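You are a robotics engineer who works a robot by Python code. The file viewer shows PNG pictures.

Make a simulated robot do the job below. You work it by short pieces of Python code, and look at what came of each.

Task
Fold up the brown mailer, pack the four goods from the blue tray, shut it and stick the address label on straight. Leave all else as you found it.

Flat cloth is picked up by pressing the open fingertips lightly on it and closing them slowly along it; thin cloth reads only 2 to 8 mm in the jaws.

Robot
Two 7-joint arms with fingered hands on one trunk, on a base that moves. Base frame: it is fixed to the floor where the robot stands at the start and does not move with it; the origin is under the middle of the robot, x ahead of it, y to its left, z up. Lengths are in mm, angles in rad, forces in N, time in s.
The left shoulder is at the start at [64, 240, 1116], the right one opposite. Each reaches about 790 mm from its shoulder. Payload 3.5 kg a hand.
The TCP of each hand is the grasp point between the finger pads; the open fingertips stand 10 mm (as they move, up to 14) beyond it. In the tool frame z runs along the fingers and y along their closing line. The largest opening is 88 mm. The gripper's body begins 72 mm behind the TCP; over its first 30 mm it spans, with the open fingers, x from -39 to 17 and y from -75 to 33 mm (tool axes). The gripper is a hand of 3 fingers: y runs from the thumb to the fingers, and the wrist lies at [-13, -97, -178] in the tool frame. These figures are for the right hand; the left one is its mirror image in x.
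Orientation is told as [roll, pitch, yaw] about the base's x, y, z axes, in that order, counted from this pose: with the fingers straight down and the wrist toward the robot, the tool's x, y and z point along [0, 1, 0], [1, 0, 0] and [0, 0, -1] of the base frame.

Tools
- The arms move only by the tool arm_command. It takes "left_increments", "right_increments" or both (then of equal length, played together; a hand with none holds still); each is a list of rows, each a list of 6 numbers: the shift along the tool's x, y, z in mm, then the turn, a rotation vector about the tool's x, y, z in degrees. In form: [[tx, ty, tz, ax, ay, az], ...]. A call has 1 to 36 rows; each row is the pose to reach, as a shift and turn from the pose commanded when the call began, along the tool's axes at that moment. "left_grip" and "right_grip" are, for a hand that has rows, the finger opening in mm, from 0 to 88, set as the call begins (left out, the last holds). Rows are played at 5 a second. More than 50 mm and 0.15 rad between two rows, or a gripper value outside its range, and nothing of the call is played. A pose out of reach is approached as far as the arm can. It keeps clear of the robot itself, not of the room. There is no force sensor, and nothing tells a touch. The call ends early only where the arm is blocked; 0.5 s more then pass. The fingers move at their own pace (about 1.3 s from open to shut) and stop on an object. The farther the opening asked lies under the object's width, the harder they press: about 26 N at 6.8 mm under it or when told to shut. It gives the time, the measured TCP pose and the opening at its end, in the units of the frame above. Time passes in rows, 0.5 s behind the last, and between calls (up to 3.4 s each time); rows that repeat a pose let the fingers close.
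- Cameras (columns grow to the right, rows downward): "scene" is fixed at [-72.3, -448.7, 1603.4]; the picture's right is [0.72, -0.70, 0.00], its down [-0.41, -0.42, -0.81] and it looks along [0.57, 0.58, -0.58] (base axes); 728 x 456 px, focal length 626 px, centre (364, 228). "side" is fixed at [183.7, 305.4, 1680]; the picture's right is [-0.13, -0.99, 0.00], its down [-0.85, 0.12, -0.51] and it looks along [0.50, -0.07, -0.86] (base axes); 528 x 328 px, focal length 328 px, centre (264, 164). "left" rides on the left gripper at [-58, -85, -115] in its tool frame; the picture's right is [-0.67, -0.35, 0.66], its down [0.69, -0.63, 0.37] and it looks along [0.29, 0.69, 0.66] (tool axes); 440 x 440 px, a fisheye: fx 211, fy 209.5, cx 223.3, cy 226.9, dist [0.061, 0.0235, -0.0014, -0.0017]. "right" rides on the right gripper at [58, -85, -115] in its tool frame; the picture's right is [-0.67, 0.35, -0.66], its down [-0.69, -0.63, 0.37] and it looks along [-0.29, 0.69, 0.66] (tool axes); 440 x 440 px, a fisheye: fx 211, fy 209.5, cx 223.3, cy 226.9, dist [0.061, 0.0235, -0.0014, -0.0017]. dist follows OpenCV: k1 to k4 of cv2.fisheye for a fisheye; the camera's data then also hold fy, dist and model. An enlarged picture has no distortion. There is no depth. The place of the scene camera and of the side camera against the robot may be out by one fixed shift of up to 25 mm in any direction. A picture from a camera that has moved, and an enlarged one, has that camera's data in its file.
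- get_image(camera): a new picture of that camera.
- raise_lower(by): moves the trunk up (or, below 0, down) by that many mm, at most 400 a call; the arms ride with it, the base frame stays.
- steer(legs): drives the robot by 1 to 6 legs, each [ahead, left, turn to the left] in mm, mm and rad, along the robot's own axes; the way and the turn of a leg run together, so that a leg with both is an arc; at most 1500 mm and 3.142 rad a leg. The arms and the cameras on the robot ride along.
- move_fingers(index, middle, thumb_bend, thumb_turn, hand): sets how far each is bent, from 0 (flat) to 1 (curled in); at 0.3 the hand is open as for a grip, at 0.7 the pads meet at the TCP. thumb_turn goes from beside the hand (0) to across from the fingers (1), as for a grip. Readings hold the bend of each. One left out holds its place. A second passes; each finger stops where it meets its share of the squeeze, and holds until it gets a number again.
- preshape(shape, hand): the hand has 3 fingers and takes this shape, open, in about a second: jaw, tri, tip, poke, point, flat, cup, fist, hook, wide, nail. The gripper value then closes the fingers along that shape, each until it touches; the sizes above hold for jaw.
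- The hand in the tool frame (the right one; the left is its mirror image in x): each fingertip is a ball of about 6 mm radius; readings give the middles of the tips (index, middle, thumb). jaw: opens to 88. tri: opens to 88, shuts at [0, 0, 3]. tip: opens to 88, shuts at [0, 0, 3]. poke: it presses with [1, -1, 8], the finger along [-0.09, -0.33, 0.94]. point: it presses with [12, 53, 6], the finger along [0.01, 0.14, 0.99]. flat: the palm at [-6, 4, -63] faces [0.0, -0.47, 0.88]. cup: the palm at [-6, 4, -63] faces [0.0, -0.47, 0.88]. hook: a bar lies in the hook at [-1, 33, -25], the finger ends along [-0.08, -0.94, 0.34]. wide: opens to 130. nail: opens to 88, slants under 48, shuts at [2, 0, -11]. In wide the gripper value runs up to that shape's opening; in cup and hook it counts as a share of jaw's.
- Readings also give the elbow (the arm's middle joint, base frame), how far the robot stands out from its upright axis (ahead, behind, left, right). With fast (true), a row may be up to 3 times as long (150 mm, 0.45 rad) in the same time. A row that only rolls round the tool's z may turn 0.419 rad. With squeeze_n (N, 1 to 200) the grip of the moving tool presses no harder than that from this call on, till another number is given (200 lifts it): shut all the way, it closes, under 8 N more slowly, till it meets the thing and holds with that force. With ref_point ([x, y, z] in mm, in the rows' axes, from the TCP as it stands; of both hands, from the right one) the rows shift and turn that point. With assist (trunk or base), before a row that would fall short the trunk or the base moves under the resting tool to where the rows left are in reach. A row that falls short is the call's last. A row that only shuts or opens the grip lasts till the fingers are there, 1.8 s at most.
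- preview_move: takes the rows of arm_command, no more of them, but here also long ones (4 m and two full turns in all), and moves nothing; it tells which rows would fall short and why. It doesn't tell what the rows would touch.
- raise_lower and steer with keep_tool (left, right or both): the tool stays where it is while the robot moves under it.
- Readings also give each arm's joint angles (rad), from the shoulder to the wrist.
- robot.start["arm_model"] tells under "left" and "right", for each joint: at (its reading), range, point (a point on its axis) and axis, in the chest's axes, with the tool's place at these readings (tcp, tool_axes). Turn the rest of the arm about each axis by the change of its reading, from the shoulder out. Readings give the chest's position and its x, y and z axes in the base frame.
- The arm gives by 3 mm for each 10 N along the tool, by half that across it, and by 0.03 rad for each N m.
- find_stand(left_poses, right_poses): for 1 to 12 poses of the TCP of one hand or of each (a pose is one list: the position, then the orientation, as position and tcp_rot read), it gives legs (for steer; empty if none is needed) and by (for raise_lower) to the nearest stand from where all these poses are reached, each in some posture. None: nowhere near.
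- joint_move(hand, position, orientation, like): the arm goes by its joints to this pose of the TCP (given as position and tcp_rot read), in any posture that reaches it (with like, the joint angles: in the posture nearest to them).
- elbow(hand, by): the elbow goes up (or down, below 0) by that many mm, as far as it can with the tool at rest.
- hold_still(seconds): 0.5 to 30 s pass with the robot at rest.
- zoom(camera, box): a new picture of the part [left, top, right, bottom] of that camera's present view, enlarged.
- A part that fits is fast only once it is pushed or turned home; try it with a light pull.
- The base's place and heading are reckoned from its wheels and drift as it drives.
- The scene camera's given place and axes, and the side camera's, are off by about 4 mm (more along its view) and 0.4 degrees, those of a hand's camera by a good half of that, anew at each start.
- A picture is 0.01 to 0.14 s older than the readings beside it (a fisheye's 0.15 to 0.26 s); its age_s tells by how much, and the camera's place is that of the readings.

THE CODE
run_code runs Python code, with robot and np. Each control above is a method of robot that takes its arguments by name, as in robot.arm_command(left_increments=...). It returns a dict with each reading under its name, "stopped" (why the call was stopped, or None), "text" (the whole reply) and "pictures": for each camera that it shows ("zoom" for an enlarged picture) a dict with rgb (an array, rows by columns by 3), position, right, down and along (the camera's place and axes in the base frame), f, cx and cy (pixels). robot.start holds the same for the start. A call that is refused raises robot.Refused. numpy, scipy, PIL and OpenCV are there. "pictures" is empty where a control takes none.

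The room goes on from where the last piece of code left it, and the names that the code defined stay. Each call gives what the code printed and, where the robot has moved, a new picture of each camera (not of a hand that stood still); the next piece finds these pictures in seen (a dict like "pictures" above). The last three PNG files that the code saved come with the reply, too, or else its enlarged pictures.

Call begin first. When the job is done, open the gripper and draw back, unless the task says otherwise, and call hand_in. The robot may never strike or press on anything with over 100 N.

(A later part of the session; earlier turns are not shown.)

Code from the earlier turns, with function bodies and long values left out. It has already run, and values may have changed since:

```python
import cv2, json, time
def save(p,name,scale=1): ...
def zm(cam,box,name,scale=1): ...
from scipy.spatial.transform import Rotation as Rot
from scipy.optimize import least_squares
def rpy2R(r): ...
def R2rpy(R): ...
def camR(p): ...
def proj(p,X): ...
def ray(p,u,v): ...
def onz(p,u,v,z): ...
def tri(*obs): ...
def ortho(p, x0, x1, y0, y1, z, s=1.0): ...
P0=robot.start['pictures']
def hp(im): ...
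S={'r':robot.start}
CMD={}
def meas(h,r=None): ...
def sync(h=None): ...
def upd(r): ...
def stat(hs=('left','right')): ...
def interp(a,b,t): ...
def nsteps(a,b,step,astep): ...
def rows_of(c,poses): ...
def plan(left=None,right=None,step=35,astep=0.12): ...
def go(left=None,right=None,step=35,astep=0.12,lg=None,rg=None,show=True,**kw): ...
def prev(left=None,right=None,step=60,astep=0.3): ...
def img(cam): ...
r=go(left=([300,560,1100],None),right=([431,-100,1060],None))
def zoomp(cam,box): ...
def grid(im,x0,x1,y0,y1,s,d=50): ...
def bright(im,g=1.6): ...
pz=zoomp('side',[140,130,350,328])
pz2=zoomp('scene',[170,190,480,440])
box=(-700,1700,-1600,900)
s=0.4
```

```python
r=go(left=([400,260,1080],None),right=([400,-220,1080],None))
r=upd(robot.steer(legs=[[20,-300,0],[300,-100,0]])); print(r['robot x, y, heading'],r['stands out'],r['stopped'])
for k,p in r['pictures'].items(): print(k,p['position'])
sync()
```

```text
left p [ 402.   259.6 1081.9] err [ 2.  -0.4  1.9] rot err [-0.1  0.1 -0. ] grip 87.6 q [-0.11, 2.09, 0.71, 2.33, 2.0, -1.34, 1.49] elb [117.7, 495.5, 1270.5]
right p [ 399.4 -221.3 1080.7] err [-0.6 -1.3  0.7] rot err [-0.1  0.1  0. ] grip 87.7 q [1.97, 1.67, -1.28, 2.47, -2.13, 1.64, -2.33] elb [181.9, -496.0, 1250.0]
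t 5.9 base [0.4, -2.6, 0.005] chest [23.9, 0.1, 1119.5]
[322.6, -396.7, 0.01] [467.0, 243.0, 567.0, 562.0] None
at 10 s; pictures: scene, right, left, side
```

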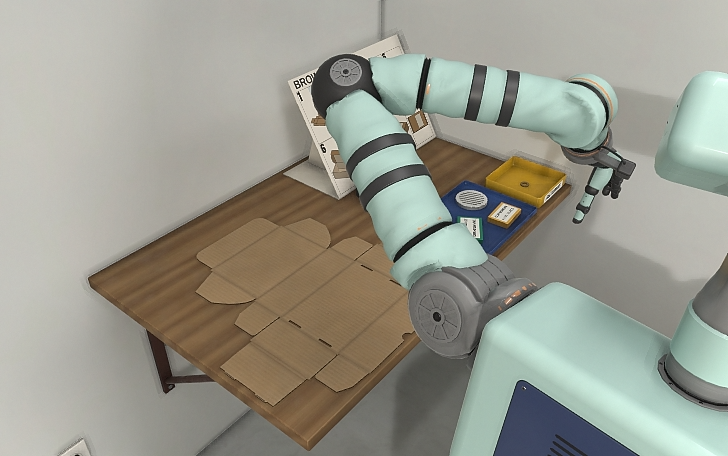

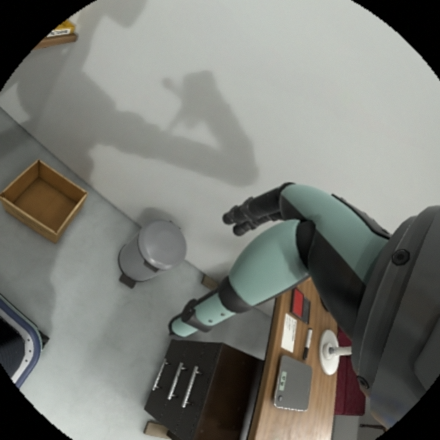

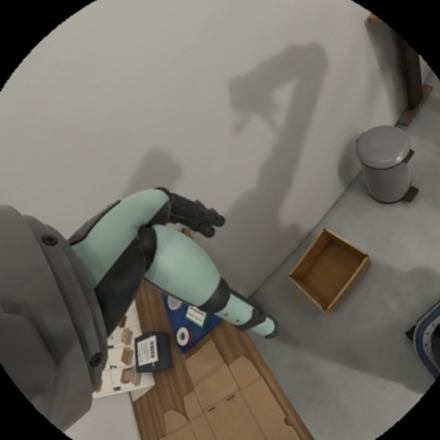

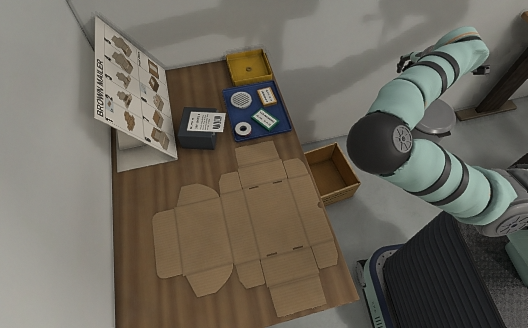

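```python
REF={'side':img('side'),'scene':img('scene')}
REF['s1']=zoomp('side',[215,225,345,320]); REF['s2']=zoomp('side',[205,135,335,230]); REF['s3']=zoomp('side',[140,175,270,305]); REF['s4']=zoomp('side',[170,40,310,160])
REF['c1']=zoomp('scene',[190,205,330,345]); REF['c2']=zoomp('scene',[210,290,420,420])
save(REF['c1'],'a.png',1.5); save(REF['c2'],'b.png',1.5)
r=upd(robot.steer(legs=[[100,0,0],[0,0,1.675]])); print(r['robot x, y, heading'],r['stopped'])
def drive_to(x,y,h):
    bx,by,bh=S['r']['robot x, y, heading']; d=np.array([x-bx,y-by]); c,s=np.cos(bh),np.sin(bh)
    legs=[[float(c*d[0]+s*d[1]),float(-s*d[0]+c*d[1]),0]]
    if abs(h-bh)>0.004: legs.append([0,0,float(h-bh)])
    r=upd(robot.steer(legs=legs)); sync(); print(r['robot x, y, heading'],r['stands out'],r['stopped']); return r
drive_to(572,-225,1.685); stat()
```

```text
[422.2, -395.7, 1.755] None
[574.7, -218.6, 1.685] [467.0, 263.0, 565.0, 564.0] None
left p [ 270.9  148.6 1079.3] err [0. 0. 0.] rot err [0. 0. 0.] grip 87.6 q [-0.11, 2.1, 0.71, 2.33, 2.0, -1.34, 1.49] elb [68.2, -159.1, 1271.0]
right p [ 746.4  202.7 1080. ] err [0. 0. 0.] rot err [0. 0. 0.] grip 87.7 q [1.97, 1.67, -1.28, 2.47, -2.13, 1.64, -2.33] elb [1043.0, 18.1, 1246.3]
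t 17.5 base [574.7, -218.6, 1.685] chest [572.1, -195.8, 1120.3]
at 17 s; pictures: scene, right, left, side, a.png, b.png
```

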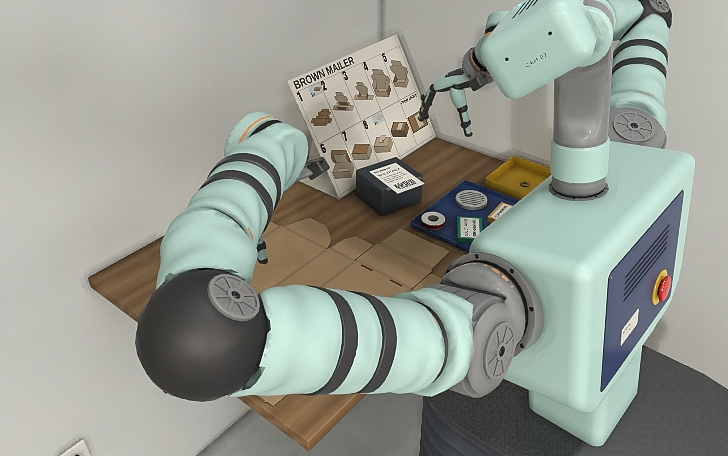

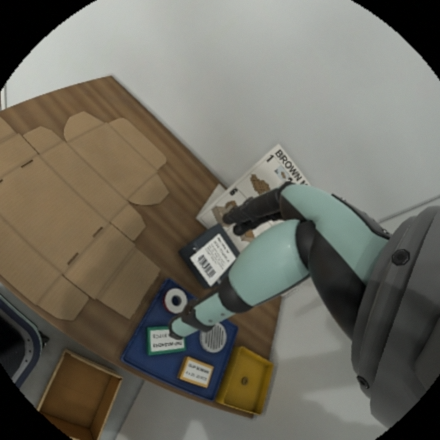

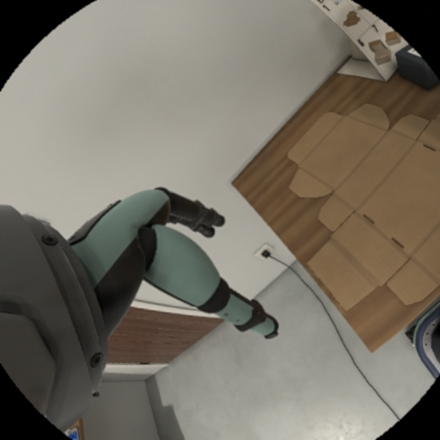

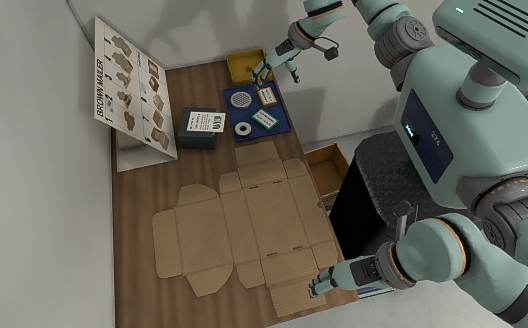

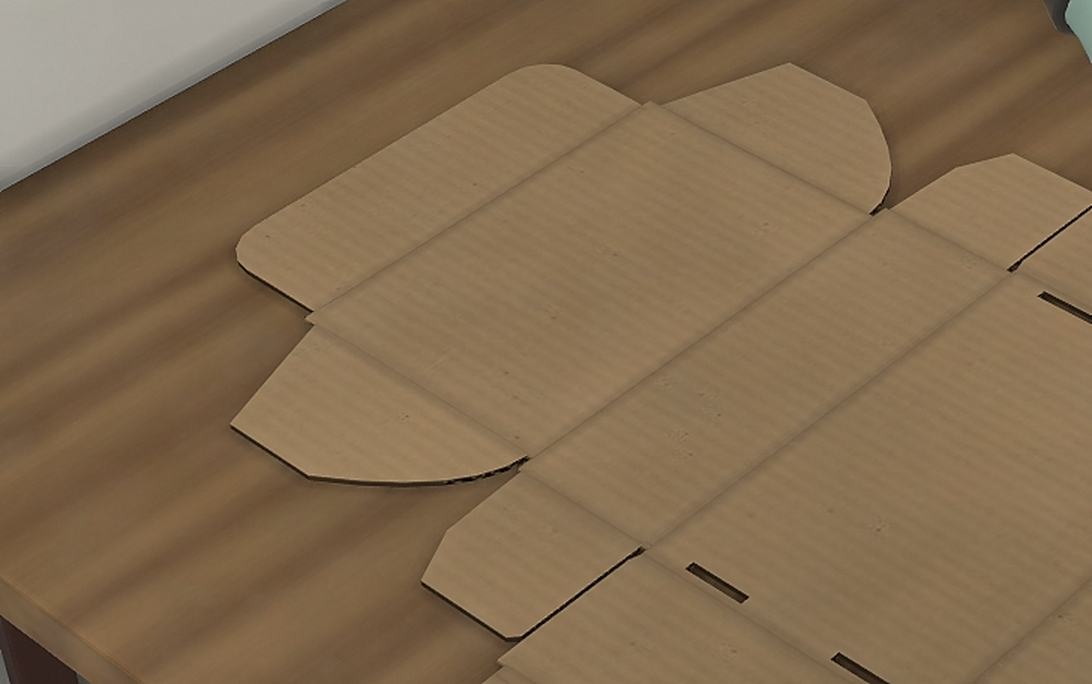

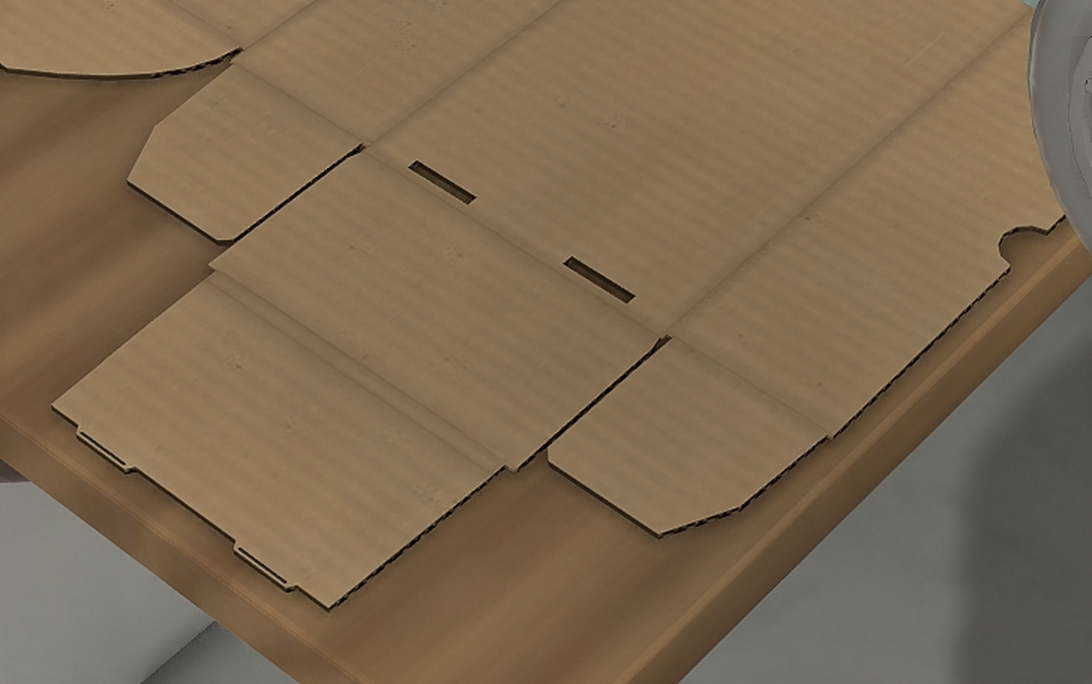

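```python
def Rz(d): return Rot.from_euler('z',d,degrees=True).as_matrix()
def Rx(d): return Rot.from_euler('x',d,degrees=True).as_matrix()
def Ry(d): return Rot.from_euler('y',d,degrees=True).as_matrix()
# bench frame W: X right, Y away from robot, Z up from table
TW={'R':Rz(np.degrees(1.685)-90),'t':np.array([540,72,778.])}   # odom = R@w+t
def meas(h,r=None):
    r=r or S['r']; return TW['R'].T@(np.array(r[h+'_position'],float)-TW['t']), TW['R'].T@rpy2R(r[h+'_tcp_rot'])
def toO(p,R): return (TW['R']@np.array(p,float)+TW['t']).tolist(), R2rpy(TW['R']@R).tolist()
D0=np.array([[-1,0,0],[0,1,0],[0,0,-1.]]).T
def camW(p):
    q=dict(p); q['position']=TW['R'].T@(p['position']-TW['t'])
    for k in('right','down','along'): q[k]=TW['R'].T@p[k]
    return q
sync(); stat()
VIEWS=[]
def grab():
    for h in('left','right'):
        p=img(h); VIEWS.append((h,p,dict(S['r'])))
for L,Rr in [(([-130,40,230],D0),([130,40,230],D0)),
             (([-170,130,150],Rz(-30)@D0),([170,130,150],Rz(30)@D0)),
             (([-90,30,130],D0),([90,30,130],D0))]:
    go(left=L,right=Rr); upd(robot.hold_still(seconds=0.5)); grab()
save(np.vstack([np.hstack([VIEWS[i][1]['rgb'] for i in (0,2,4)]),np.hstack([VIEWS[i][1]['rgb'] for i in (1,3,5)])]),'a.png')
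```

```text
left p [-258.6  106.8  301.3] err [0. 0. 0.] rot err [0. 0. 0.] grip 87.6 q [-0.11, 2.1, 0.71, 2.33, 2.0, -1.34, 1.49] elb [68.2, -159.1, 1271.0]
right p [219.9 106.3 302. ] err [0. 0. 0.] rot err [0. 0. 0.] grip 87.7 q [1.97, 1.67, -1.28, 2.47, -2.13, 1.64, -2.33] elb [1043.0, 18.1, 1246.3]
t 17.5 base [574.7, -218.6, 1.685] chest [572.1, -195.8, 1120.3]
left p [-209.3   77.4  272.8] err [-79.3  37.4  42.8] rot err [-0.1  0.1  0.1] grip 87.6 q [-0.14, 2.28, 0.74, 2.48, 1.89, -1.21, 1.76] elb [101.9, -138.9, 1309.6]
right p [195.5  88.  284.2] err [65.5 48.  54.2] rot err [-0.4 -0.1 -0.1] grip 87.7 q [1.21, 1.18, -0.34, 2.51, -2.84, 2.58, -2.82] elb [999.8, 112.4, 1112.5]
t 19.4 base [574.5, -218.9, 1.685] chest [568.7, -196.6, 1119.7]
left p [-251.4  171.1  194.5] err [-81.4  41.1  44.5] rot err [ 0.1 -0.2 -0. ] grip 87.6 q [-0.66, 2.28, 0.72, 2.09, 1.79, -0.55, 0.61] elb [86.2, -101.1, 1273.6]
right p [236.5 176.8 202.5] err [66.5 46.8 52.5] rot err [-0.6 -0.1  0.4] grip 87.6 q [1.0, 1.48, -0.65, 2.18, -2.11, 1.27, -3.01] elb [1058.7, 39.4, 1132.1]
t 21.4 base [574.5, -218.8, 1.685] chest [568.6, -197.0, 1122.5]
left p [-184.6   91.5  178. ] err [-94.6  61.5  48. ] rot err [ 0.1  0.2 -6.1] grip 87.6 q [-0.66, 2.44, 0.86, 2.5, 1.31, -1.06, 2.03] elb [121.4, -66.8, 1293.6]
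right p [182.3 111.4 189.2] err [92.3 81.4 59.2] rot err [-0.3  0.1 10. ] grip 87.7 q [0.92, 1.14, -0.48, 2.52, -2.85, 2.08, -2.71] elb [1015.4, 82.9, 1046.4]
t 23.8 base [574.5, -218.9, 1.685] chest [569.6, -196.7, 1120.1]
at 24 s; pictures: scene, right, left, side, a.png
```

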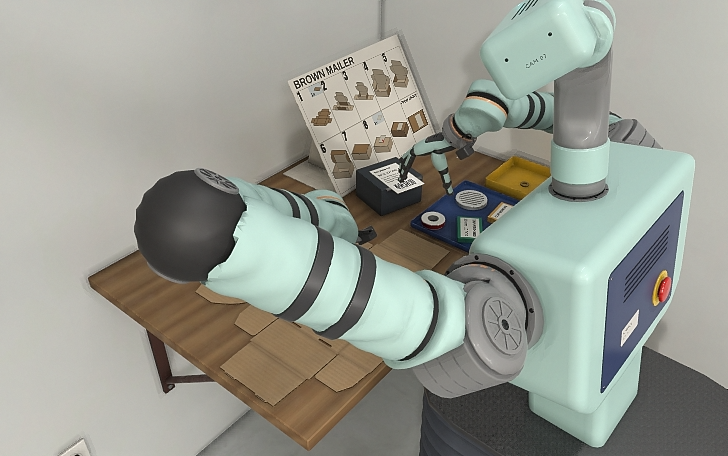

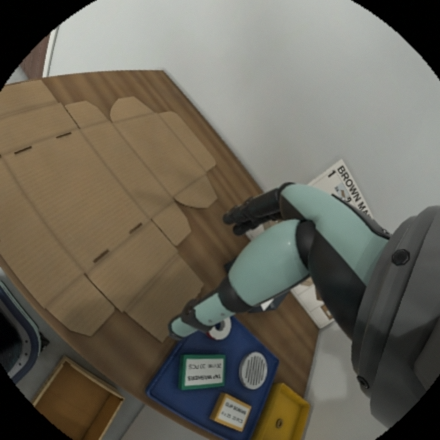

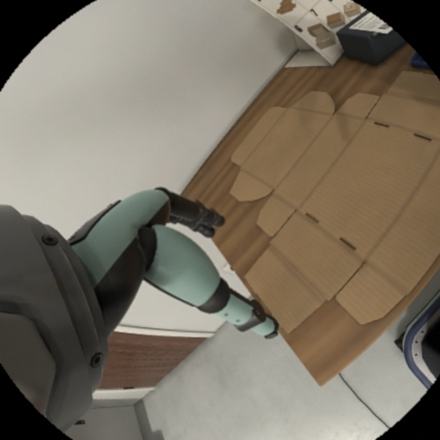

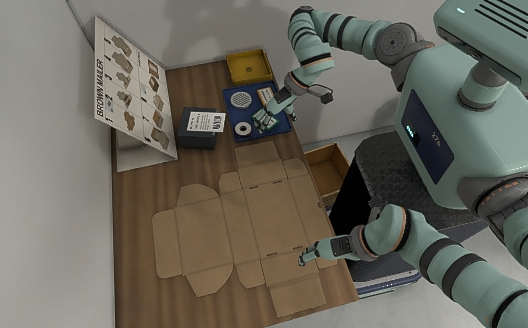

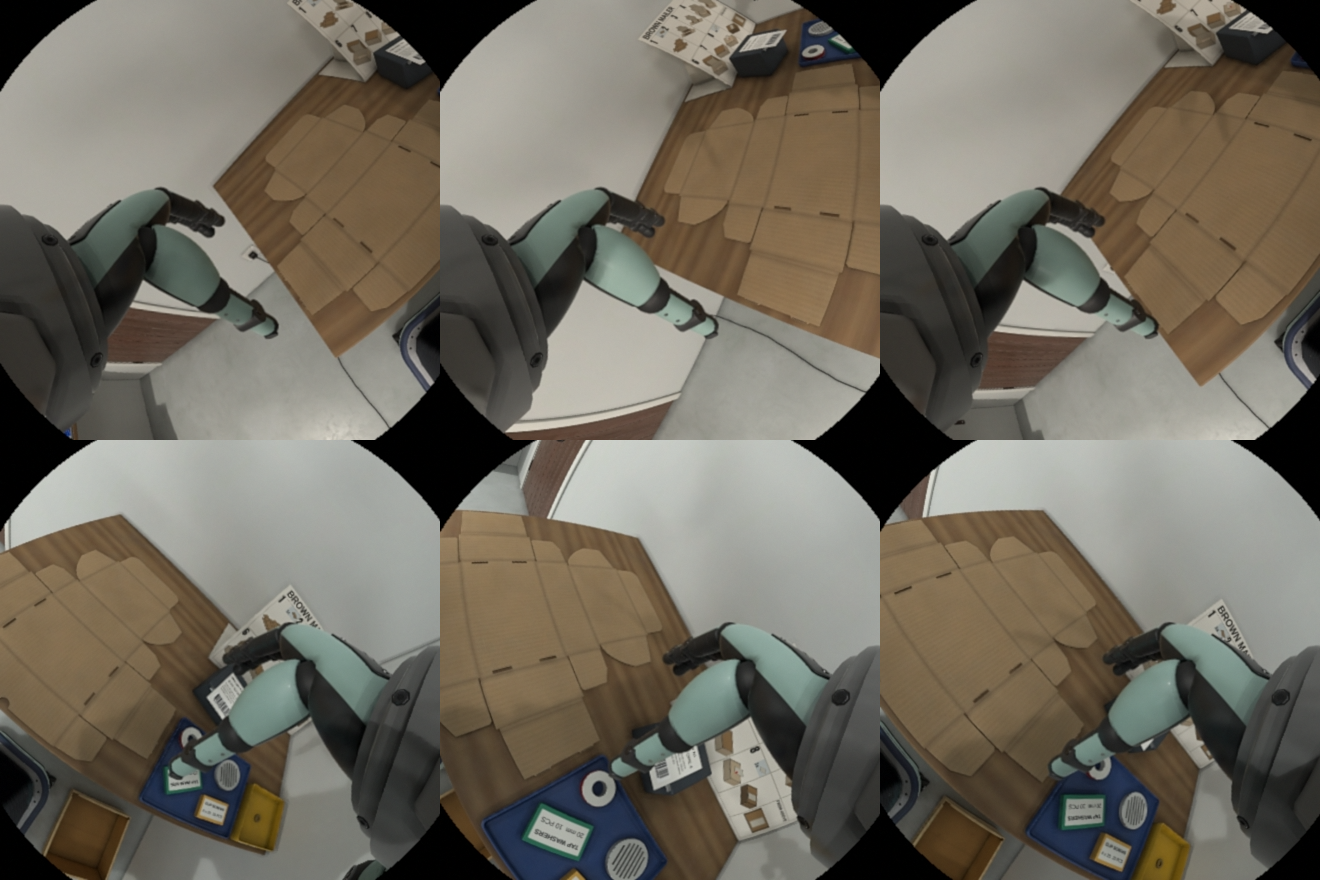

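```python
print(r['text'][:50]); 
sync()
def orthoW(p,x0,x1,y0,y1,z,s=1.):
    xs=np.arange(x0,x1,1/s); ys=np.arange(y1,y0,-1/s)
    X,Y=np.meshgrid(xs,ys); G=np.stack([X,Y,np.full(X.shape,float(z))],-1)
    uv=proj(p,G).astype(np.float32)
    return cv2.remap(np.asarray(p['rgb']).astype(np.uint8),uv[...,0],uv[...,1],cv2.INTER_CUBIC)
def gridW(im,x0,x1,y0,y1,s,d=50):
    im=im.copy()
    for y in np.arange(np.ceil(y0/d)*d,y1,d):
        r_=int(round((y1-y)*s)); cv2.putText(im,str(int(y)),(2,r_+4),0,0.4,(255,255,0),1)
        for x in np.arange(np.ceil(x0/d)*d,x1,d):
            cv2.drawMarker(im,(int(round((x-x0)*s)),r_),(0,255,255),cv2.MARKER_CROSS,5,1)
    for x in np.arange(np.ceil(x0/d)*d,x1,d):
        cv2.putText(im,str(int(x)),(int(round((x-x0)*s))-12,12),0,0.4,(255,255,0),1)
    return im
box=(-300,300,-30,540)
ims=[gridW(orthoW(camW(v[1]),*box,0,0.8),*box,0.8) for v in VIEWS]
save(np.vstack([np.hstack(ims[0::2]),np.hstack(ims[1::2])]),'a.png')
save(gridW(bright(orthoW(camW(pz),*box,0,1.8)),*box,1.8),'b.png')
```

```text
clock: 15.3
left_position: [94.9, -48.2, 1080.6]
l
at 24 s; pictures: a.png, b.png
```

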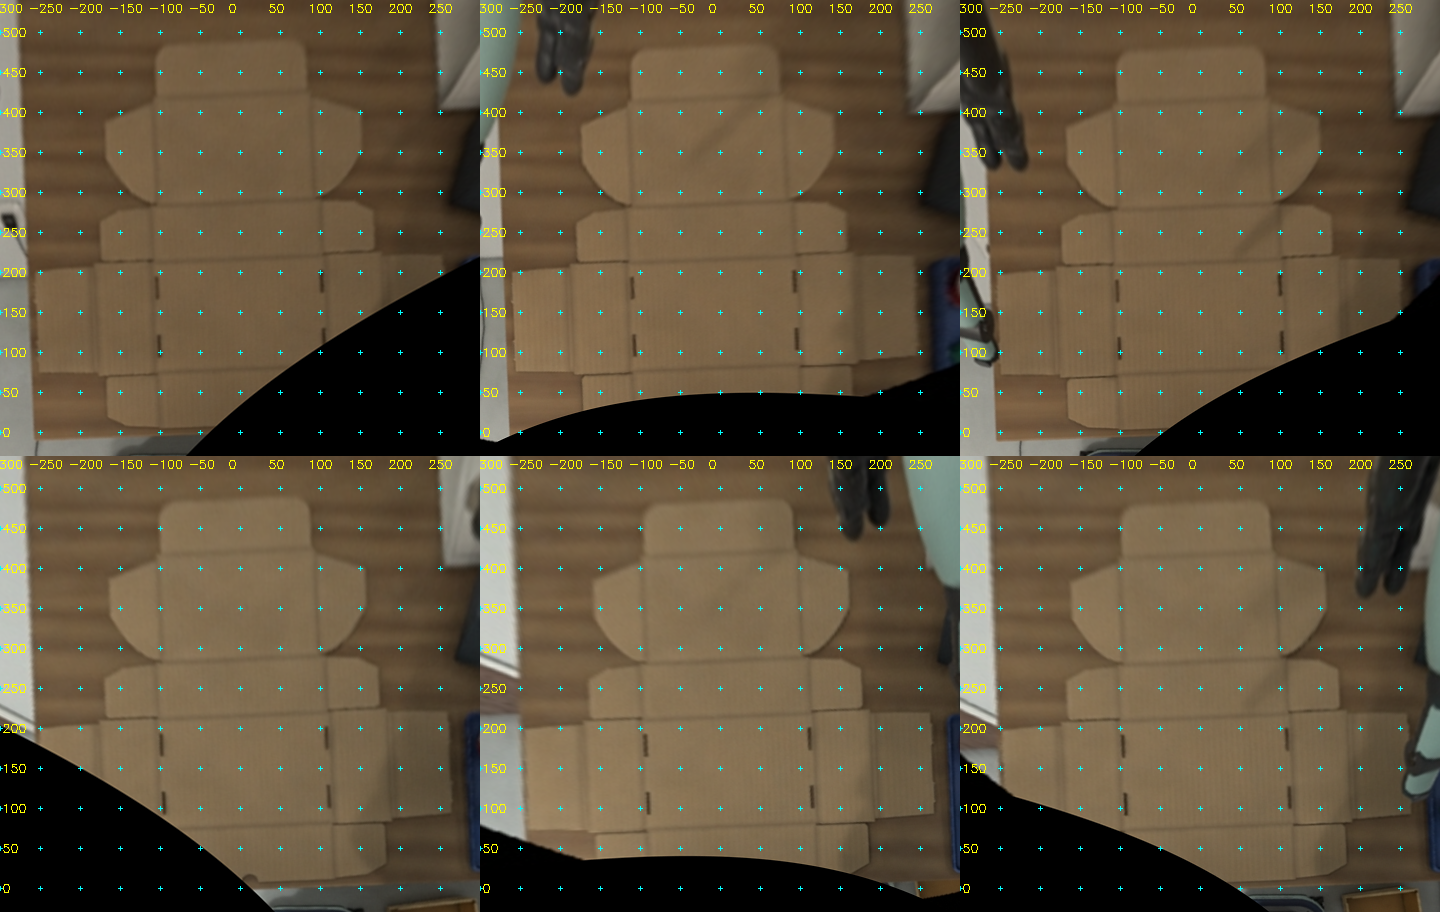

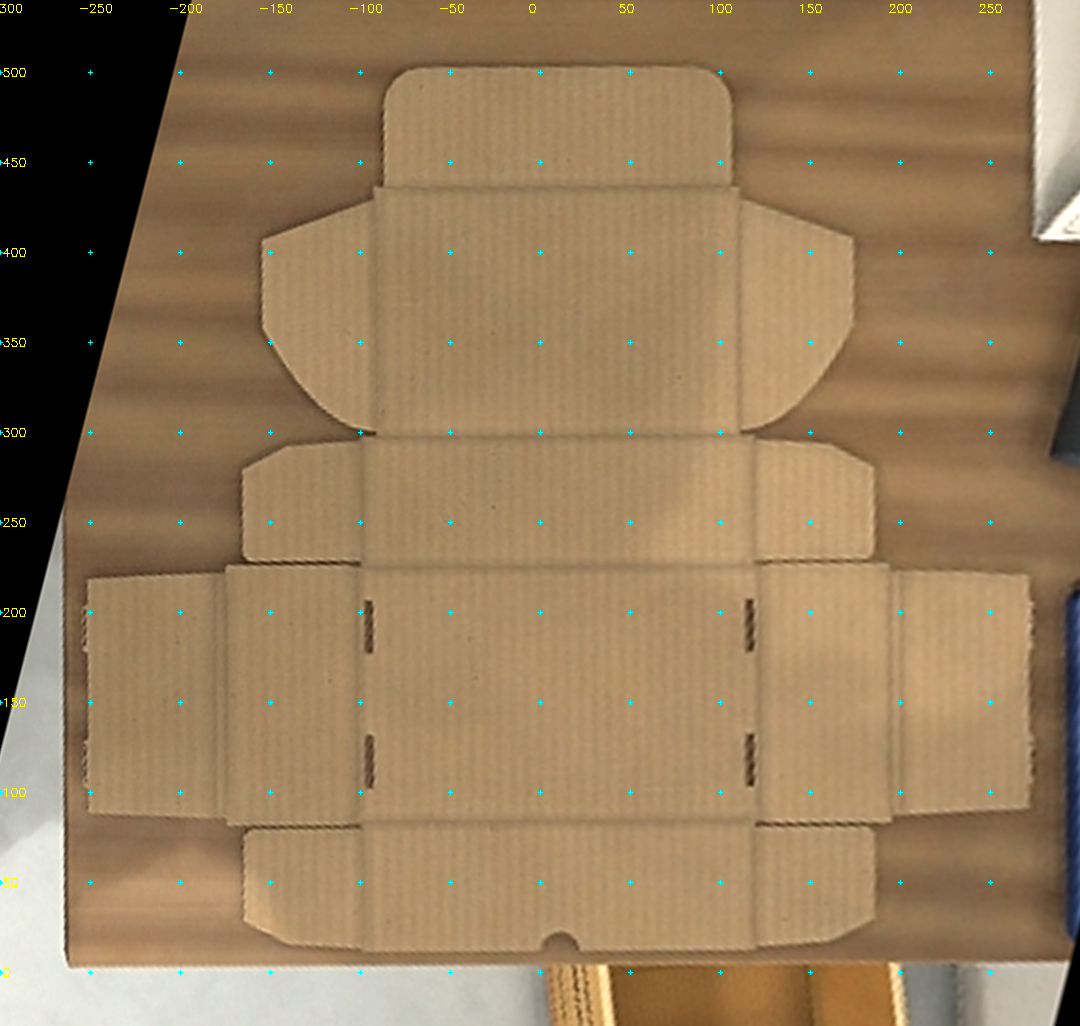

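```python
pzW=camW(pz)
FE=np.array([[-95,192],[-94.5,117],[116.5,193],[117,118],[-100,81],[120,82],[-100,228],[119,228],[-92,300],[112,301],[-92,434],[110,435],[-154,407],[174,408],[-165,229],[186,229],[-164,78],[186,79],[11,20],[-80,495],[100,495],[-251,87],[271,92],[-251,219],[271,220],[-164,29],[186,30]],float)
def hp2(im,s):
    g=cv2.cvtColor(im,cv2.COLOR_RGB2GRAY).astype(np.float32); g=np.log(g+8)
    return cv2.GaussianBlur(g,(0,0),0.9*s)-cv2.GaussianBlur(g,(0,0),6*s)
def match(pW,f,guess,z=0,h=16,w=14,s=2,ref=None):
    T=hp2(orthoW(ref or pzW,f[0]-h-10,f[0]+h+10,f[1]-h-10,f[1]+h+10,0,s),s)[10*s:-10*s,10*s:-10*s]
    o=orthoW(pW,guess[0]-h-w-10,guess[0]+h+w+10,guess[1]-h-w-10,guess[1]+h+w+10,z,s)
    if (o.sum(2)<12).mean()>0.02: return None,0
    I=hp2(o,s)[10*s:-10*s,10*s:-10*s]
    m=cv2.matchTemplate(I,T,cv2.TM_CCOEFF_NORMED); i,j=np.unravel_index(m.argmax(),m.shape)
    if not(0<i<m.shape[0]-1 and 0<j<m.shape[1]-1): return None,0
    dj=(m[i,j-1]-m[i,j+1])/(2*(m[i,j-1]-2*m[i,j]+m[i,j+1])); di=(m[i-1,j]-m[i+1,j])/(2*(m[i-1,j]-2*m[i,j]+m[i+1,j]))
    X=np.array([guess[0]+(j+dj)/s-w,guess[1]-(i+di)/s+w,z]); return X,m[i,j]
def g0(f): return (Rz(1.6)[:2,:2]@(f-[11,155]))*0.975+[2,149]
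OBS=[]
for vi,v in enumerate(VIEWS):
    pW=camW(v[1]); n=0
    for k,f in enumerate(FE):
        X,c=match(pW,f,g0(f))
        if c>0.72: OBS.append((vi,k,proj(pW,X))); n+=1
    print(vi,n)
def adj(p,d):
    q=dict(p); R=camR(p); q['position']=p['position']+R@d[:3]; R2=R@Rot.from_rotvec(np.radians(d[3:6])).as_matrix()
    q['right'],q['down'],q['along']=R2.T; return q
uvS=proj(pzW,np.c_[FE,np.zeros(len(FE))])
def res(x,ret=False):
    dl,dr,ds=x[:6],x[6:12],x[12:18]; z=x[18]; XY=x[19:19+2*len(FE)].reshape(-1,2); dz=x[19+2*len(FE):]
    X=np.c_[XY,z+dz]; out=[]
    cams=[adj(camW(v[1]),dl if v[0]=='left' else dr) for v in VIEWS]
    e=np.array([proj(cams[vi],X[k])-uv for vi,k,uv in OBS])
    es=proj(adj(pzW,ds),X)-uvS
    if ret: return e,es,X
    pr=np.r_[2,2,2,.25,.25,.25]
    return np.r_[e.ravel()/0.4,es.ravel()/0.4,dl/pr,dr/pr,ds/np.r_[40,40,40,3,3,3],dz/np.where(np.arange(len(FE))<8,0.2,2.5)]
x0=np.r_[np.zeros(18),-5,np.array([g0(f) for f in FE]).ravel(),np.zeros(len(FE))]
sol=least_squares(res,x0,loss='soft_l1'); x=sol.x
e,es,X=res(x,True)
print('dl',x[:6].round(2).tolist(),'dr',x[6:12].round(2).tolist(),'ds',x[12:18].round(2).tolist(),'z',x[18]); print(np.sqrt((e**2).mean()),np.sqrt((es**2).mean())); print(X)
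```

```text
0 19
1 20
2 17
3 19
4 19
5 19
dl [-4.77, -0.1, 0.26, -0.06, 0.46, 0.59] dr [0.35, 4.11, 1.58, -0.4, 0.03, 0.53] ds [6.5, 21.57, -4.52, 0.56, -0.39, -1.42] z -17.752507061382875
0.25025012754553017 0.1298411571498161
[[-104.3  187.4  -17.7]
 [-101.9  111.2  -17.7]
 [ 110.9  193.5  -17.7]
 [ 113.5  117.5  -17.8]
 [-106.    74.2  -17.8]
 [ 118.1   81.   -17.7]
 [-110.   223.6  -17.8]
 [ 112.5  229.5  -17.7]
 [-104.2  297.1  -18.2]
 [ 103.2  303.4  -17.8]
 [-108.4  432.4  -17.6]
 [  97.4  439.   -18.2]
 [-170.1  403.9  -17. ]
 [ 163.6  413.3  -18.3]
 [-176.7  223.3  -17.5]
 [ 180.8  231.9  -17.7]
 [-171.4   69.9  -17.7]
 [ 185.3   79.3  -17. ]
 [   8.5   15.   -17.8]
 [ -97.5  494.6  -17.9]
 [  86.2  499.4  -18.7]
 [-258.7   76.1  -22.5]
 [ 270.5   94.7  -16. ]
 [-263.4  211.   -17.8]
 [ 268.   224.9  -17.7]
 [-170.6   20.4  -16.6]
 [ 186.8   29.3  -17.5]]
at 24 s; pictures: none, as the robot has not moved
```

```python
def go(left=None,right=None,step=35,astep=0.12,lg=None,rg=None,show=True,**kw):
    seq=plan(left,right,step,astep); n=len(next(iter(seq.values())))
    S['ok']=True
    for i in range(0,n,36):
        a={h+'_increments':rows_of(CMD[h],seq[h][i:i+36]) for h in seq}
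        if i==0:
            if lg is not None: a['left_grip']=lg
            if rg is not None: a['right_grip']=rg
        r=upd(robot.arm_command(**a,**kw))
        for h in seq: CMD[h]=seq[h][i:i+36][-1]
        extra=[l for l in r['text'].split('\n') if not l.startswith(('clock','left_','right_','left joints','right joints','trunk travel','robot x','stands out','chest '))]
        if extra: print('NOTE:',extra)
        bad=any(np.linalg.norm(meas(h)[0]-CMD[h][0])>12 for h in seq)
        if r.get('stopped') or bad or any('short' in l for l in extra):
            S['ok']=False; stat(list(seq))
            for h in seq: sync(h)
            return r
    if show: stat(list(seq))
    return r
def tips(h,r=None):
    r=r or S['r']; p,R=meas(h,r); return p+np.array(r[h+'_fingertips'])@R.T
def shape(h,s): 
    r=upd(robot.preshape(shape=s,hand=h)); print(h,s,r[h+'_bend'],r[h+'_fingertips']); return r
TW['t']=TW['t']+[0,0,-20]; sync()
r=upd(robot.steer(legs=[[-50,0,0]])); sync()
go(left=([-130,120,150],Rz(-60)@D0),right=([130,120,150],Rz(60)@D0))
shape('left','poke'); shape('right','nail'); go(right=(CMD['right'][0],None),rg=30); upd(robot.hold_still(seconds=1)); print(S['r']['right_fingertips'],S['r']['right_bend'])
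```

```text
NOTE: ['left hand out of reach, approached as far as the arm can: row 8 (row 8: joint 1, 2 at its end (1 is at the shoulder); short by 9.0 mm and 0.052 rad)', 'right hand out of reach, approached as far as the arm can: row 8 (row 8: joint 7 at its end (1 is at the shoulder); short by 3.0 mm and 0.035 rad)']
left p [-134.7  113.8  151.8] err [-4.7 -6.2  1.8] rot err [ 0.2 -0.1  3.4] grip 87.6 q [-1.16, 2.55, 1.16, 1.98, 1.8, -0.46, 0.25] elb [125.4, -58.8, 1227.9]
right p [130.  119.4 151.8] err [ 0.  -0.6  1.8] rot err [-0.1 -0.  -1.7] grip 87.7 q [1.96, 1.25, -1.99, 2.11, -1.76, 0.46, -2.98] elb [975.6, 66.0, 1231.5]
t 28.6 base [580.2, -271.5, 1.689] chest [573.6, -246.0, 1120.4]
left poke [0.69, 0.9, 1.0, 0.92] [[-1.3, 2.4, 3.6], [7.6, -2.4, -35.5], [-10.3, 1.0, -31.0]]
right nail [0.31, 0.92, 0.3, 0.97] [[0.0, 50.1, 1.3], [-7.7, -3.9, -38.0], [0.3, -50.4, 0.6]]
right p [130.1 119.2 151.7] err [ 0.1 -0.1 -0.1] rot err [0. 0. 0.] grip 29.7 q [1.96, 1.25, -1.99, 2.11, -1.76, 0.46, -2.98] elb [975.6, 66.0, 1231.5]
t 33.2 base [580.2, -271.5, 1.689] chest [573.6, -246.0, 1120.4]
[[0.8, 21.4, -10.5], [-7.8, -3.3, -38.8], [1.0, -21.3, -11.7]] [0.67, 0.93, 0.49, 1.0]
at 34 s; pictures: scene, right, left, side
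```

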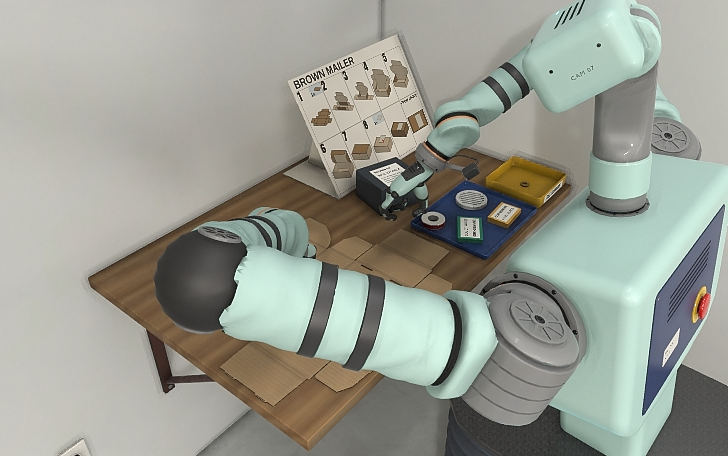

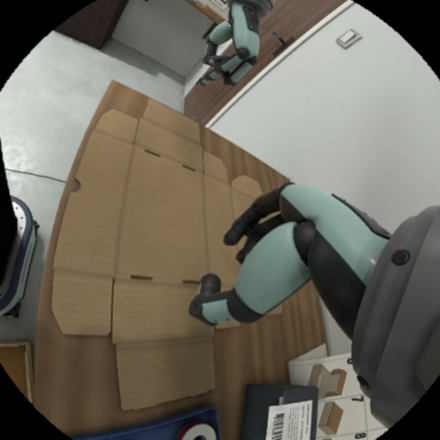

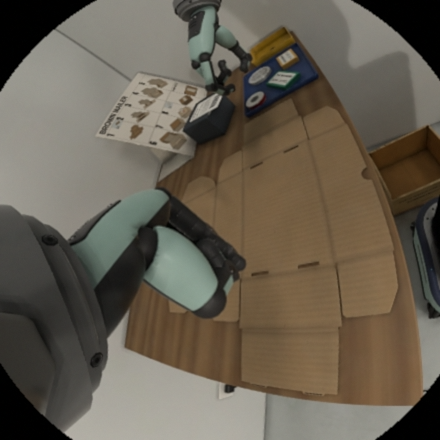

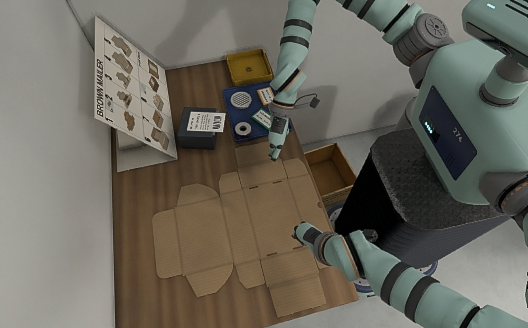

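```python
AM=robot.start['arm_model']
def rotm(a,t):
    K=np.array([[0,-a[2],a[1]],[a[2],0,-a[0]],[-a[1],a[0],0]]); return np.eye(3)+np.sin(t)*K+(1-np.cos(t))*K@K
KM={}
for h in AM:
    m=AM[h]; ax=np.array(m['axis']); ax/=np.linalg.norm(ax,axis=1)[:,None]
    U,_,Vt=np.linalg.svd(np.array(m['tool_axes']).T)
    KM[h]=dict(at=np.array(m['at']),ax=ax,pt=np.array(m['point']),tcp=np.array(m['tcp']),R=U@Vt,lo=np.array(m['range'])[:,0],hi=np.array(m['range'])[:,1])
def chestW(r=None):
    r=r or S['r']; U,_,Vt=np.linalg.svd(np.array(r['chest axes']).T)
    return TW['R'].T@(np.array(r['chest position'])-TW['t']), TW['R'].T@U@Vt
def fk(h,q,ch=None,full=False):
    m=KM[h]; t,R=ch or chestW(); pts=[];axs=[]
    for i in range(7):
        pts.append(R@m['pt'][i]+t); axs.append(R@m['ax'][i])
        Ri=rotm(m['ax'][i],q[i]-m['at'][i]); t=t+R@(m['pt'][i]-Ri@m['pt'][i]); R=R@Ri
    p=R@m['tcp']+t; Rt=R@m['R']
    return (p,Rt,np.array(pts),np.array(axs)) if full else (p,Rt)
def ik(h,p,R,q0,ch=None,it=60,center=0.15):
    m=KM[h]; q=np.array(q0,float); ch=ch or chestW(); mid=(m['lo']+m['hi'])/2; half=(m['hi']-m['lo'])/2
    for k in range(it):
        pp,RR,pts,axs=fk(h,q,ch,True)
        e=np.r_[(np.asarray(p)-pp)/300,Rot.from_matrix(R@RR.T).as_rotvec()]
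        J=np.vstack([np.cross(axs,pp-pts).T/300,axs.T])
        Ji=J.T@np.linalg.inv(J@J.T+1e-4*np.eye(6)); dq=Ji@e
        if k<it-6:
            u=(q-mid)/half; dq+=(np.eye(7)-Ji@J)@(-center*u**5*2)
        n=np.abs(dq).max()
        if n>0.4: dq*=0.4/n
        q=np.clip(q+dq,m['lo'],m['hi'])
    return q,np.linalg.norm(e[:3])*300+np.linalg.norm(e[3:])*300
def margin(h,q): m=KM[h]; return np.minimum(q-m['lo'],m['hi']-q).min()
def postures(h,p,R,n=24,ch=None,seed=0):
    m=KM[h]; rg=np.random.default_rng(seed); out=[]
    for i in range(n):
        q,e=ik(h,p,R,m['lo']+(m['hi']-m['lo'])*rg.uniform(.1,.9,7),ch)
        if e<2 and not any(np.abs(q-o).max()<0.35 for o in out): out.append(q)
    return sorted(out,key=lambda q:-margin(h,q))
def qnow(h): return np.array(S['r'][h+'_joint angles'])
for h in('left','right'): print(fk(h,qnow(h))[0],meas(h)[0])
for h,p,R in(('left',[-100,120,60],Rz(-60)@D0),('right',[100,120,60],Rz(60)@D0),('right',[60,60,30],D0)):
    print(h)
    for q in postures(h,p,R): print('  ',q.round(2).tolist(),round(margin(h,q),2),fk(h,q,full=True)[2][3])
zm('left',[150,0,290,110],'a.png',1.6); zm('right',[170,0,300,100],'b.png',1.6); zm('right',[160,170,330,340],'c.png',1.6)
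```

```text
[-134.3  111.   153.7] [-134.7  113.7  151.8]
[130.1 115.2 152.6] [130.1 119.2 151.7]
left
   [0.77, 0.8, -0.69, 1.96, 1.42, -1.35, 0.33] 0.56 [-415.3  -89.8  191.1]
   [1.47, 1.07, -1.63, 1.98, 1.3, -0.6, 0.53] 0.54 [-425.6  -25.6  362.2]
   [1.8, 1.0, -2.06, 1.97, -2.28, 0.3, -2.46] 0.51 [-388.2   -5.1  426.7]
   [0.71, 0.72, -0.6, 1.95, -2.56, 1.45, 2.62] 0.31 [-402.8  -98.8  170.6]
   [0.53, -0.23, 0.18, 1.94, 2.53, 2.4, 1.33] 0.17 [-161.8 -161.2   88.3]
   [2.12, 0.74, -2.52, 1.96, 2.27, 0.24, -0.43] 0.05 [-304.5   10.9  491.5]
right
   [0.76, 0.81, -0.68, 1.96, 1.43, -1.35, 0.33] 0.55 [415.  -90.3 191.2]
   [1.47, 1.09, -1.63, 1.98, 1.3, -0.6, 0.52] 0.53 [425.5 -26.7 361.7]
   [1.81, 1.01, -2.07, 1.98, -2.27, 0.3, -2.46] 0.5 [387.6  -5.7 427.2]
   [0.71, 0.73, -0.59, 1.96, -2.55, 1.45, 2.62] 0.31 [402.3 -99.3 170.4]
   [0.53, -0.23, 0.19, 1.95, 2.52, 2.42, 1.32] 0.17 [ 160.3 -160.5   87.5]
   [2.12, 0.75, -2.52, 1.96, 2.27, 0.24, -0.43] 0.04 [305.   10.5 491.3]
right
   [0.28, 0.05, -0.57, 2.16, 0.41, -2.09, 1.26] 0.35 [ 231.4 -224.2   58.5]
   [0.76, 0.56, -1.02, 2.18, 0.92, -2.17, 2.06] 0.33 [348.1 -87.7 143.5]
   [0.85, 0.61, -1.11, 2.19, 2.63, 2.13, -2.46] 0.23 [355.2 -67.8 165.8]
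   [0.12, -0.24, -0.43, 2.15, 2.06, 1.89, 2.77] 0.16 [ 153.4 -273.5   66.2]
at 34 s; pictures: a.png, b.png, c.png
```

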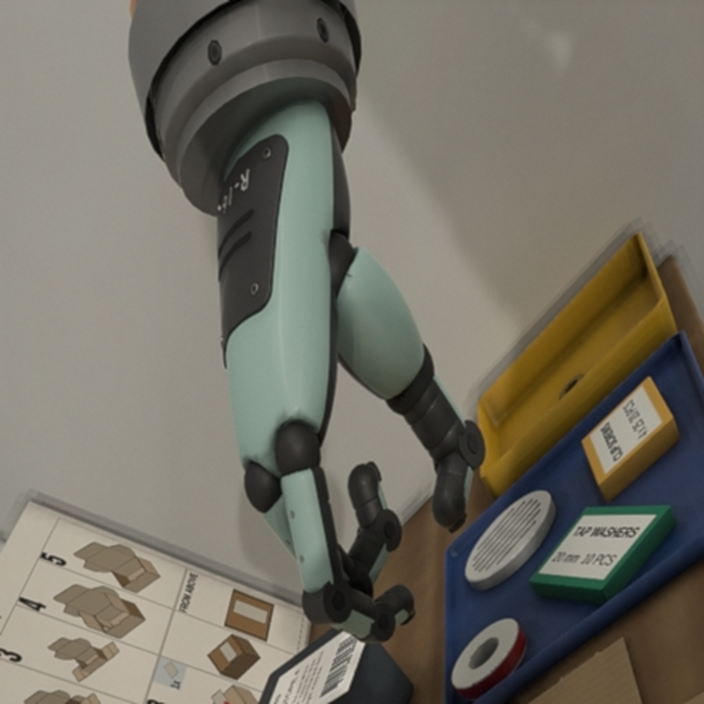

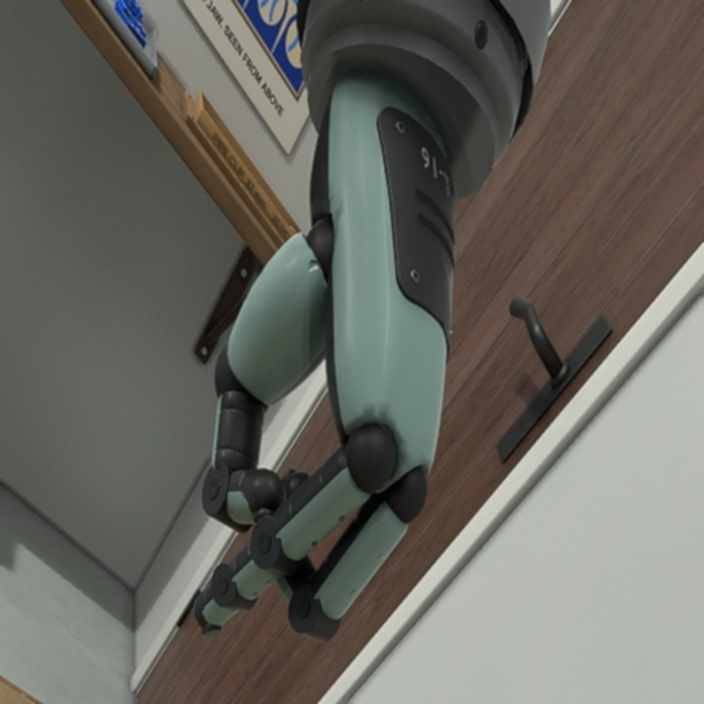

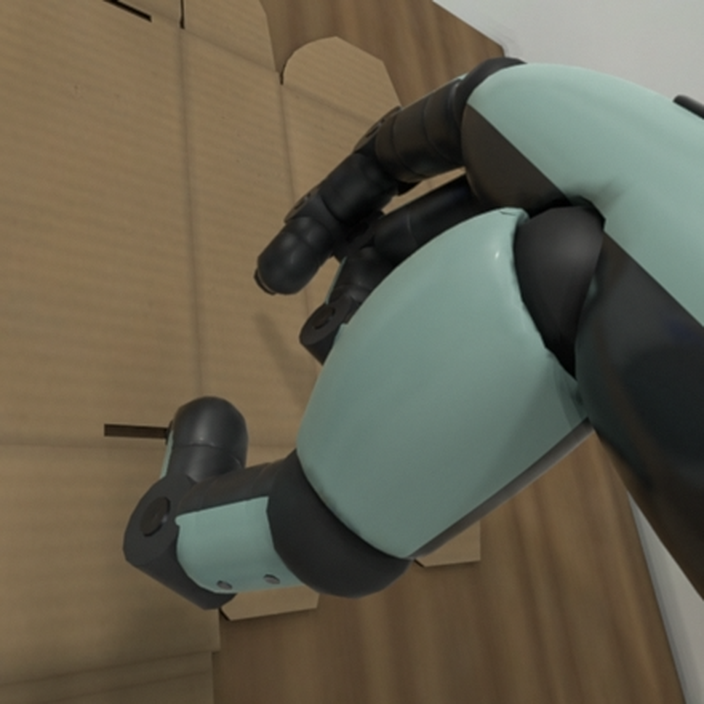

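```python
def jm(h,p,R,like=None):
    po,ro=toO(p,R); kw={} if like is None else {'like':[float(a) for a in like]}
    r=upd(robot.joint_move(hand=h,position=po,orientation=ro,**kw)); sync(h); 
    if np.linalg.norm(CMD[h][0]-p)<4 and Rot.from_matrix(CMD[h][1]@R.T).magnitude()<0.02: CMD[h]=(np.array(p,float),R)
    else: print('jm off', r['text'])
    stat([h]); return r
go(left=([-200,120,200],None),right=([180,120,200],None))
good=[1.2,1.0,-1.3,2.0,1.35,-0.9,0.45]
for h,sx in(('left',-1),('right',1)):
    p=np.array([sx*180,130,200.]);R=Rz(sx*50)@D0
    q,e=ik(h,p,R,good); print(q.round(2).tolist(),e)
    jm(h,p,R,q)
```

```text
NOTE: ['right hand out of reach, approached as far as the arm can: row 1 (row 1: joint 7 at its end (1 is at the shoulder); short by 17.0 mm and 0.0 rad)']
left p [-156.4  117.4  166.3] err [ 43.6  -2.6 -33.7] rot err [-0.1 -0.  -0. ] grip 0.0 q [-1.1, 2.48, 1.11, 1.98, 1.97, -0.48, 0.08] elb [115.8, -75.3, 1237.4]
right p [135.3 119.9 155.4] err [-44.7  -0.1 -44.6] rot err [-0.1  0.1 -0. ] grip 29.7 q [2.18, 1.19, -2.26, 2.11, -1.57, 0.27, -3.01] elb [952.8, 65.3, 1271.1]
t 35.0 base [580.1, -271.5, 1.689] chest [573.9, -245.7, 1120.0]
[1.29, 1.39, -1.04, 2.11, 1.8, -1.05, 0.47] 1.5418341441066812e-13
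left p [-180.   129.   200.1] err [ 0.  -1.   0.1] rot err [-0.  -0.  -0.1] grip 0.0 q [1.29, 1.4, -1.01, 2.13, 1.8, -1.07, 0.48] elb [60.1, -81.8, 1139.6]
t 39.2 base [580.2, -271.5, 1.689] chest [573.8, -243.7, 1117.3]
[1.3, 1.41, -1.03, 2.12, 1.81, -1.06, 0.47] 2.3592854128480023e-13
right p [181.3 129.5 199.4] err [ 1.3 -0.5 -0.6] rot err [-0.2 -0.  -0.2] grip 29.7 q [1.31, 1.42, -1.04, 2.13, 1.81, -1.04, 0.48] elb [1038.4, 30.1, 1150.2]
t 42.7 base [580.2, -271.5, 1.689] chest [574.1, -244.0, 1117.6]
at 43 s; pictures: scene, right, left, side
```

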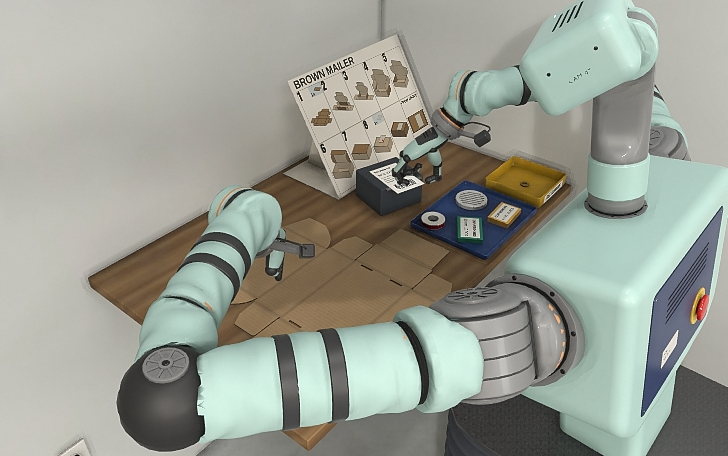

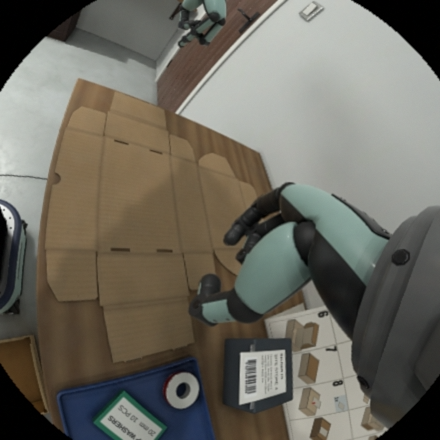

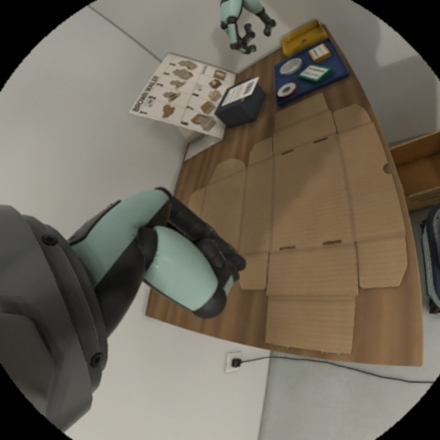

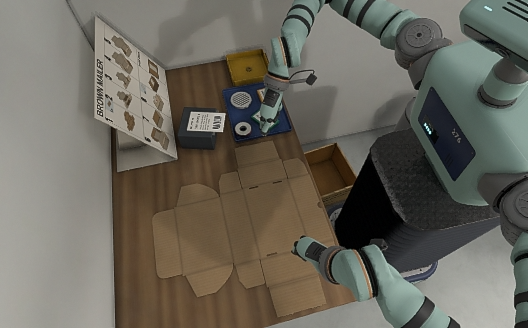

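```python
VIEWS2=[]
def grab(L=None):
    for h in('left','right'): VIEWS2.append((h,img(h),dict(S['r'])))
grab()
RL=Rz(-60)@D0
go(left=([-50,150,45],RL),right=([120,100,90],Rz(40)@D0))
upd(robot.hold_still(seconds=0.5)); grab()
def probe(h,p0,d,n,step=2,thr=1.6):
    base=None
    for i in range(n):
        p=np.array(p0,float)+np.array(d)*step*i
        go(**{h:(p,None)},show=False); m=meas(h)[0]; t=tips(h)[0]; ft=np.array(S['r'][h+'_fingertips'][0])
        lag=-(m-p)@np.array(d)
        print(i,p,m,'lag',round(lag,1),'tip',t,ft)
        if base is None: base=(lag,t-p)
        if -(t-p-base[1])@np.array(d)>thr: break
probe('left',[-50,150,32],[0,0,-1],16)
```

```text
left p [-49.2 150.6  46.5] err [0.8 0.6 1.5] rot err [ 0.1 -0.  -0. ] grip 0.0 q [1.17, 0.84, -1.18, 1.81, 1.36, -0.97, 0.45] elb [150.3, 2.7, 1021.6]
right p [120.5  99.7  91.5] err [ 0.5 -0.3  1.5] rot err [-0.1  0.1 -0.1] grip 29.7 q [1.13, 1.15, -1.16, 2.23, 1.16, -1.12, 1.09] elb [1002.9, 59.5, 1068.7]
t 45.0 base [580.2, -271.5, 1.689] chest [575.4, -243.9, 1118.0]
0 [-50. 150.  32.] [-50.2 151.2  32.2] lag 0.2 tip [-47.9 149.2  29.4] [-2.9  1.   2.8]
1 [-50. 150.  30.] [-50.  149.4  29.4] lag -0.6 tip [-47.7 147.4  26.6] [-2.9  1.   2.8]
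2 [-50. 150.  28.] [-48.5 150.4  29.1] lag 1.1 tip [-46.2 148.4  26.3] [-2.9  1.   2.8]
3 [-50. 150.  26.] [-49.1 150.1  27.3] lag 1.3 tip [-46.8 148.1  24.5] [-2.9  1.   2.8]
4 [-50. 150.  24.] [-49.8 150.6  23.9] lag -0.1 tip [-47.5 148.5  21.1] [-2.9  1.   2.8]
5 [-50. 150.  22.] [-50.6 152.2  22.9] lag 0.9 tip [-48.3 150.1  20.1] [-2.9  1.   2.8]
6 [-50. 150.  20.] [-50.1 149.8  18.5] lag -1.5 tip [-47.8 147.8  15.7] [-2.9  1.   2.8]
7 [-50. 150.  18.] [-49.9 151.5  18.3] lag 0.3 tip [-47.6 149.5  15.5] [-2.9  1.   2.8]
8 [-50. 150.  16.] [-49.2 150.3  15.9] lag -0.1 tip [-46.9 148.3  13.1] [-2.9  1.   2.8]
9 [-50. 150.  14.] [-49.4 149.9  15.2] lag 1.2 tip [-47.1 147.9  12.4] [-2.9  1.   2.8]
10 [-50. 150.  12.] [-49.8 150.5  14.4] lag 2.4 tip [-50.2 147.7  11.8] [-2.2 -1.7  2.6]
at 52 s; pictures: scene, right, left, side
```

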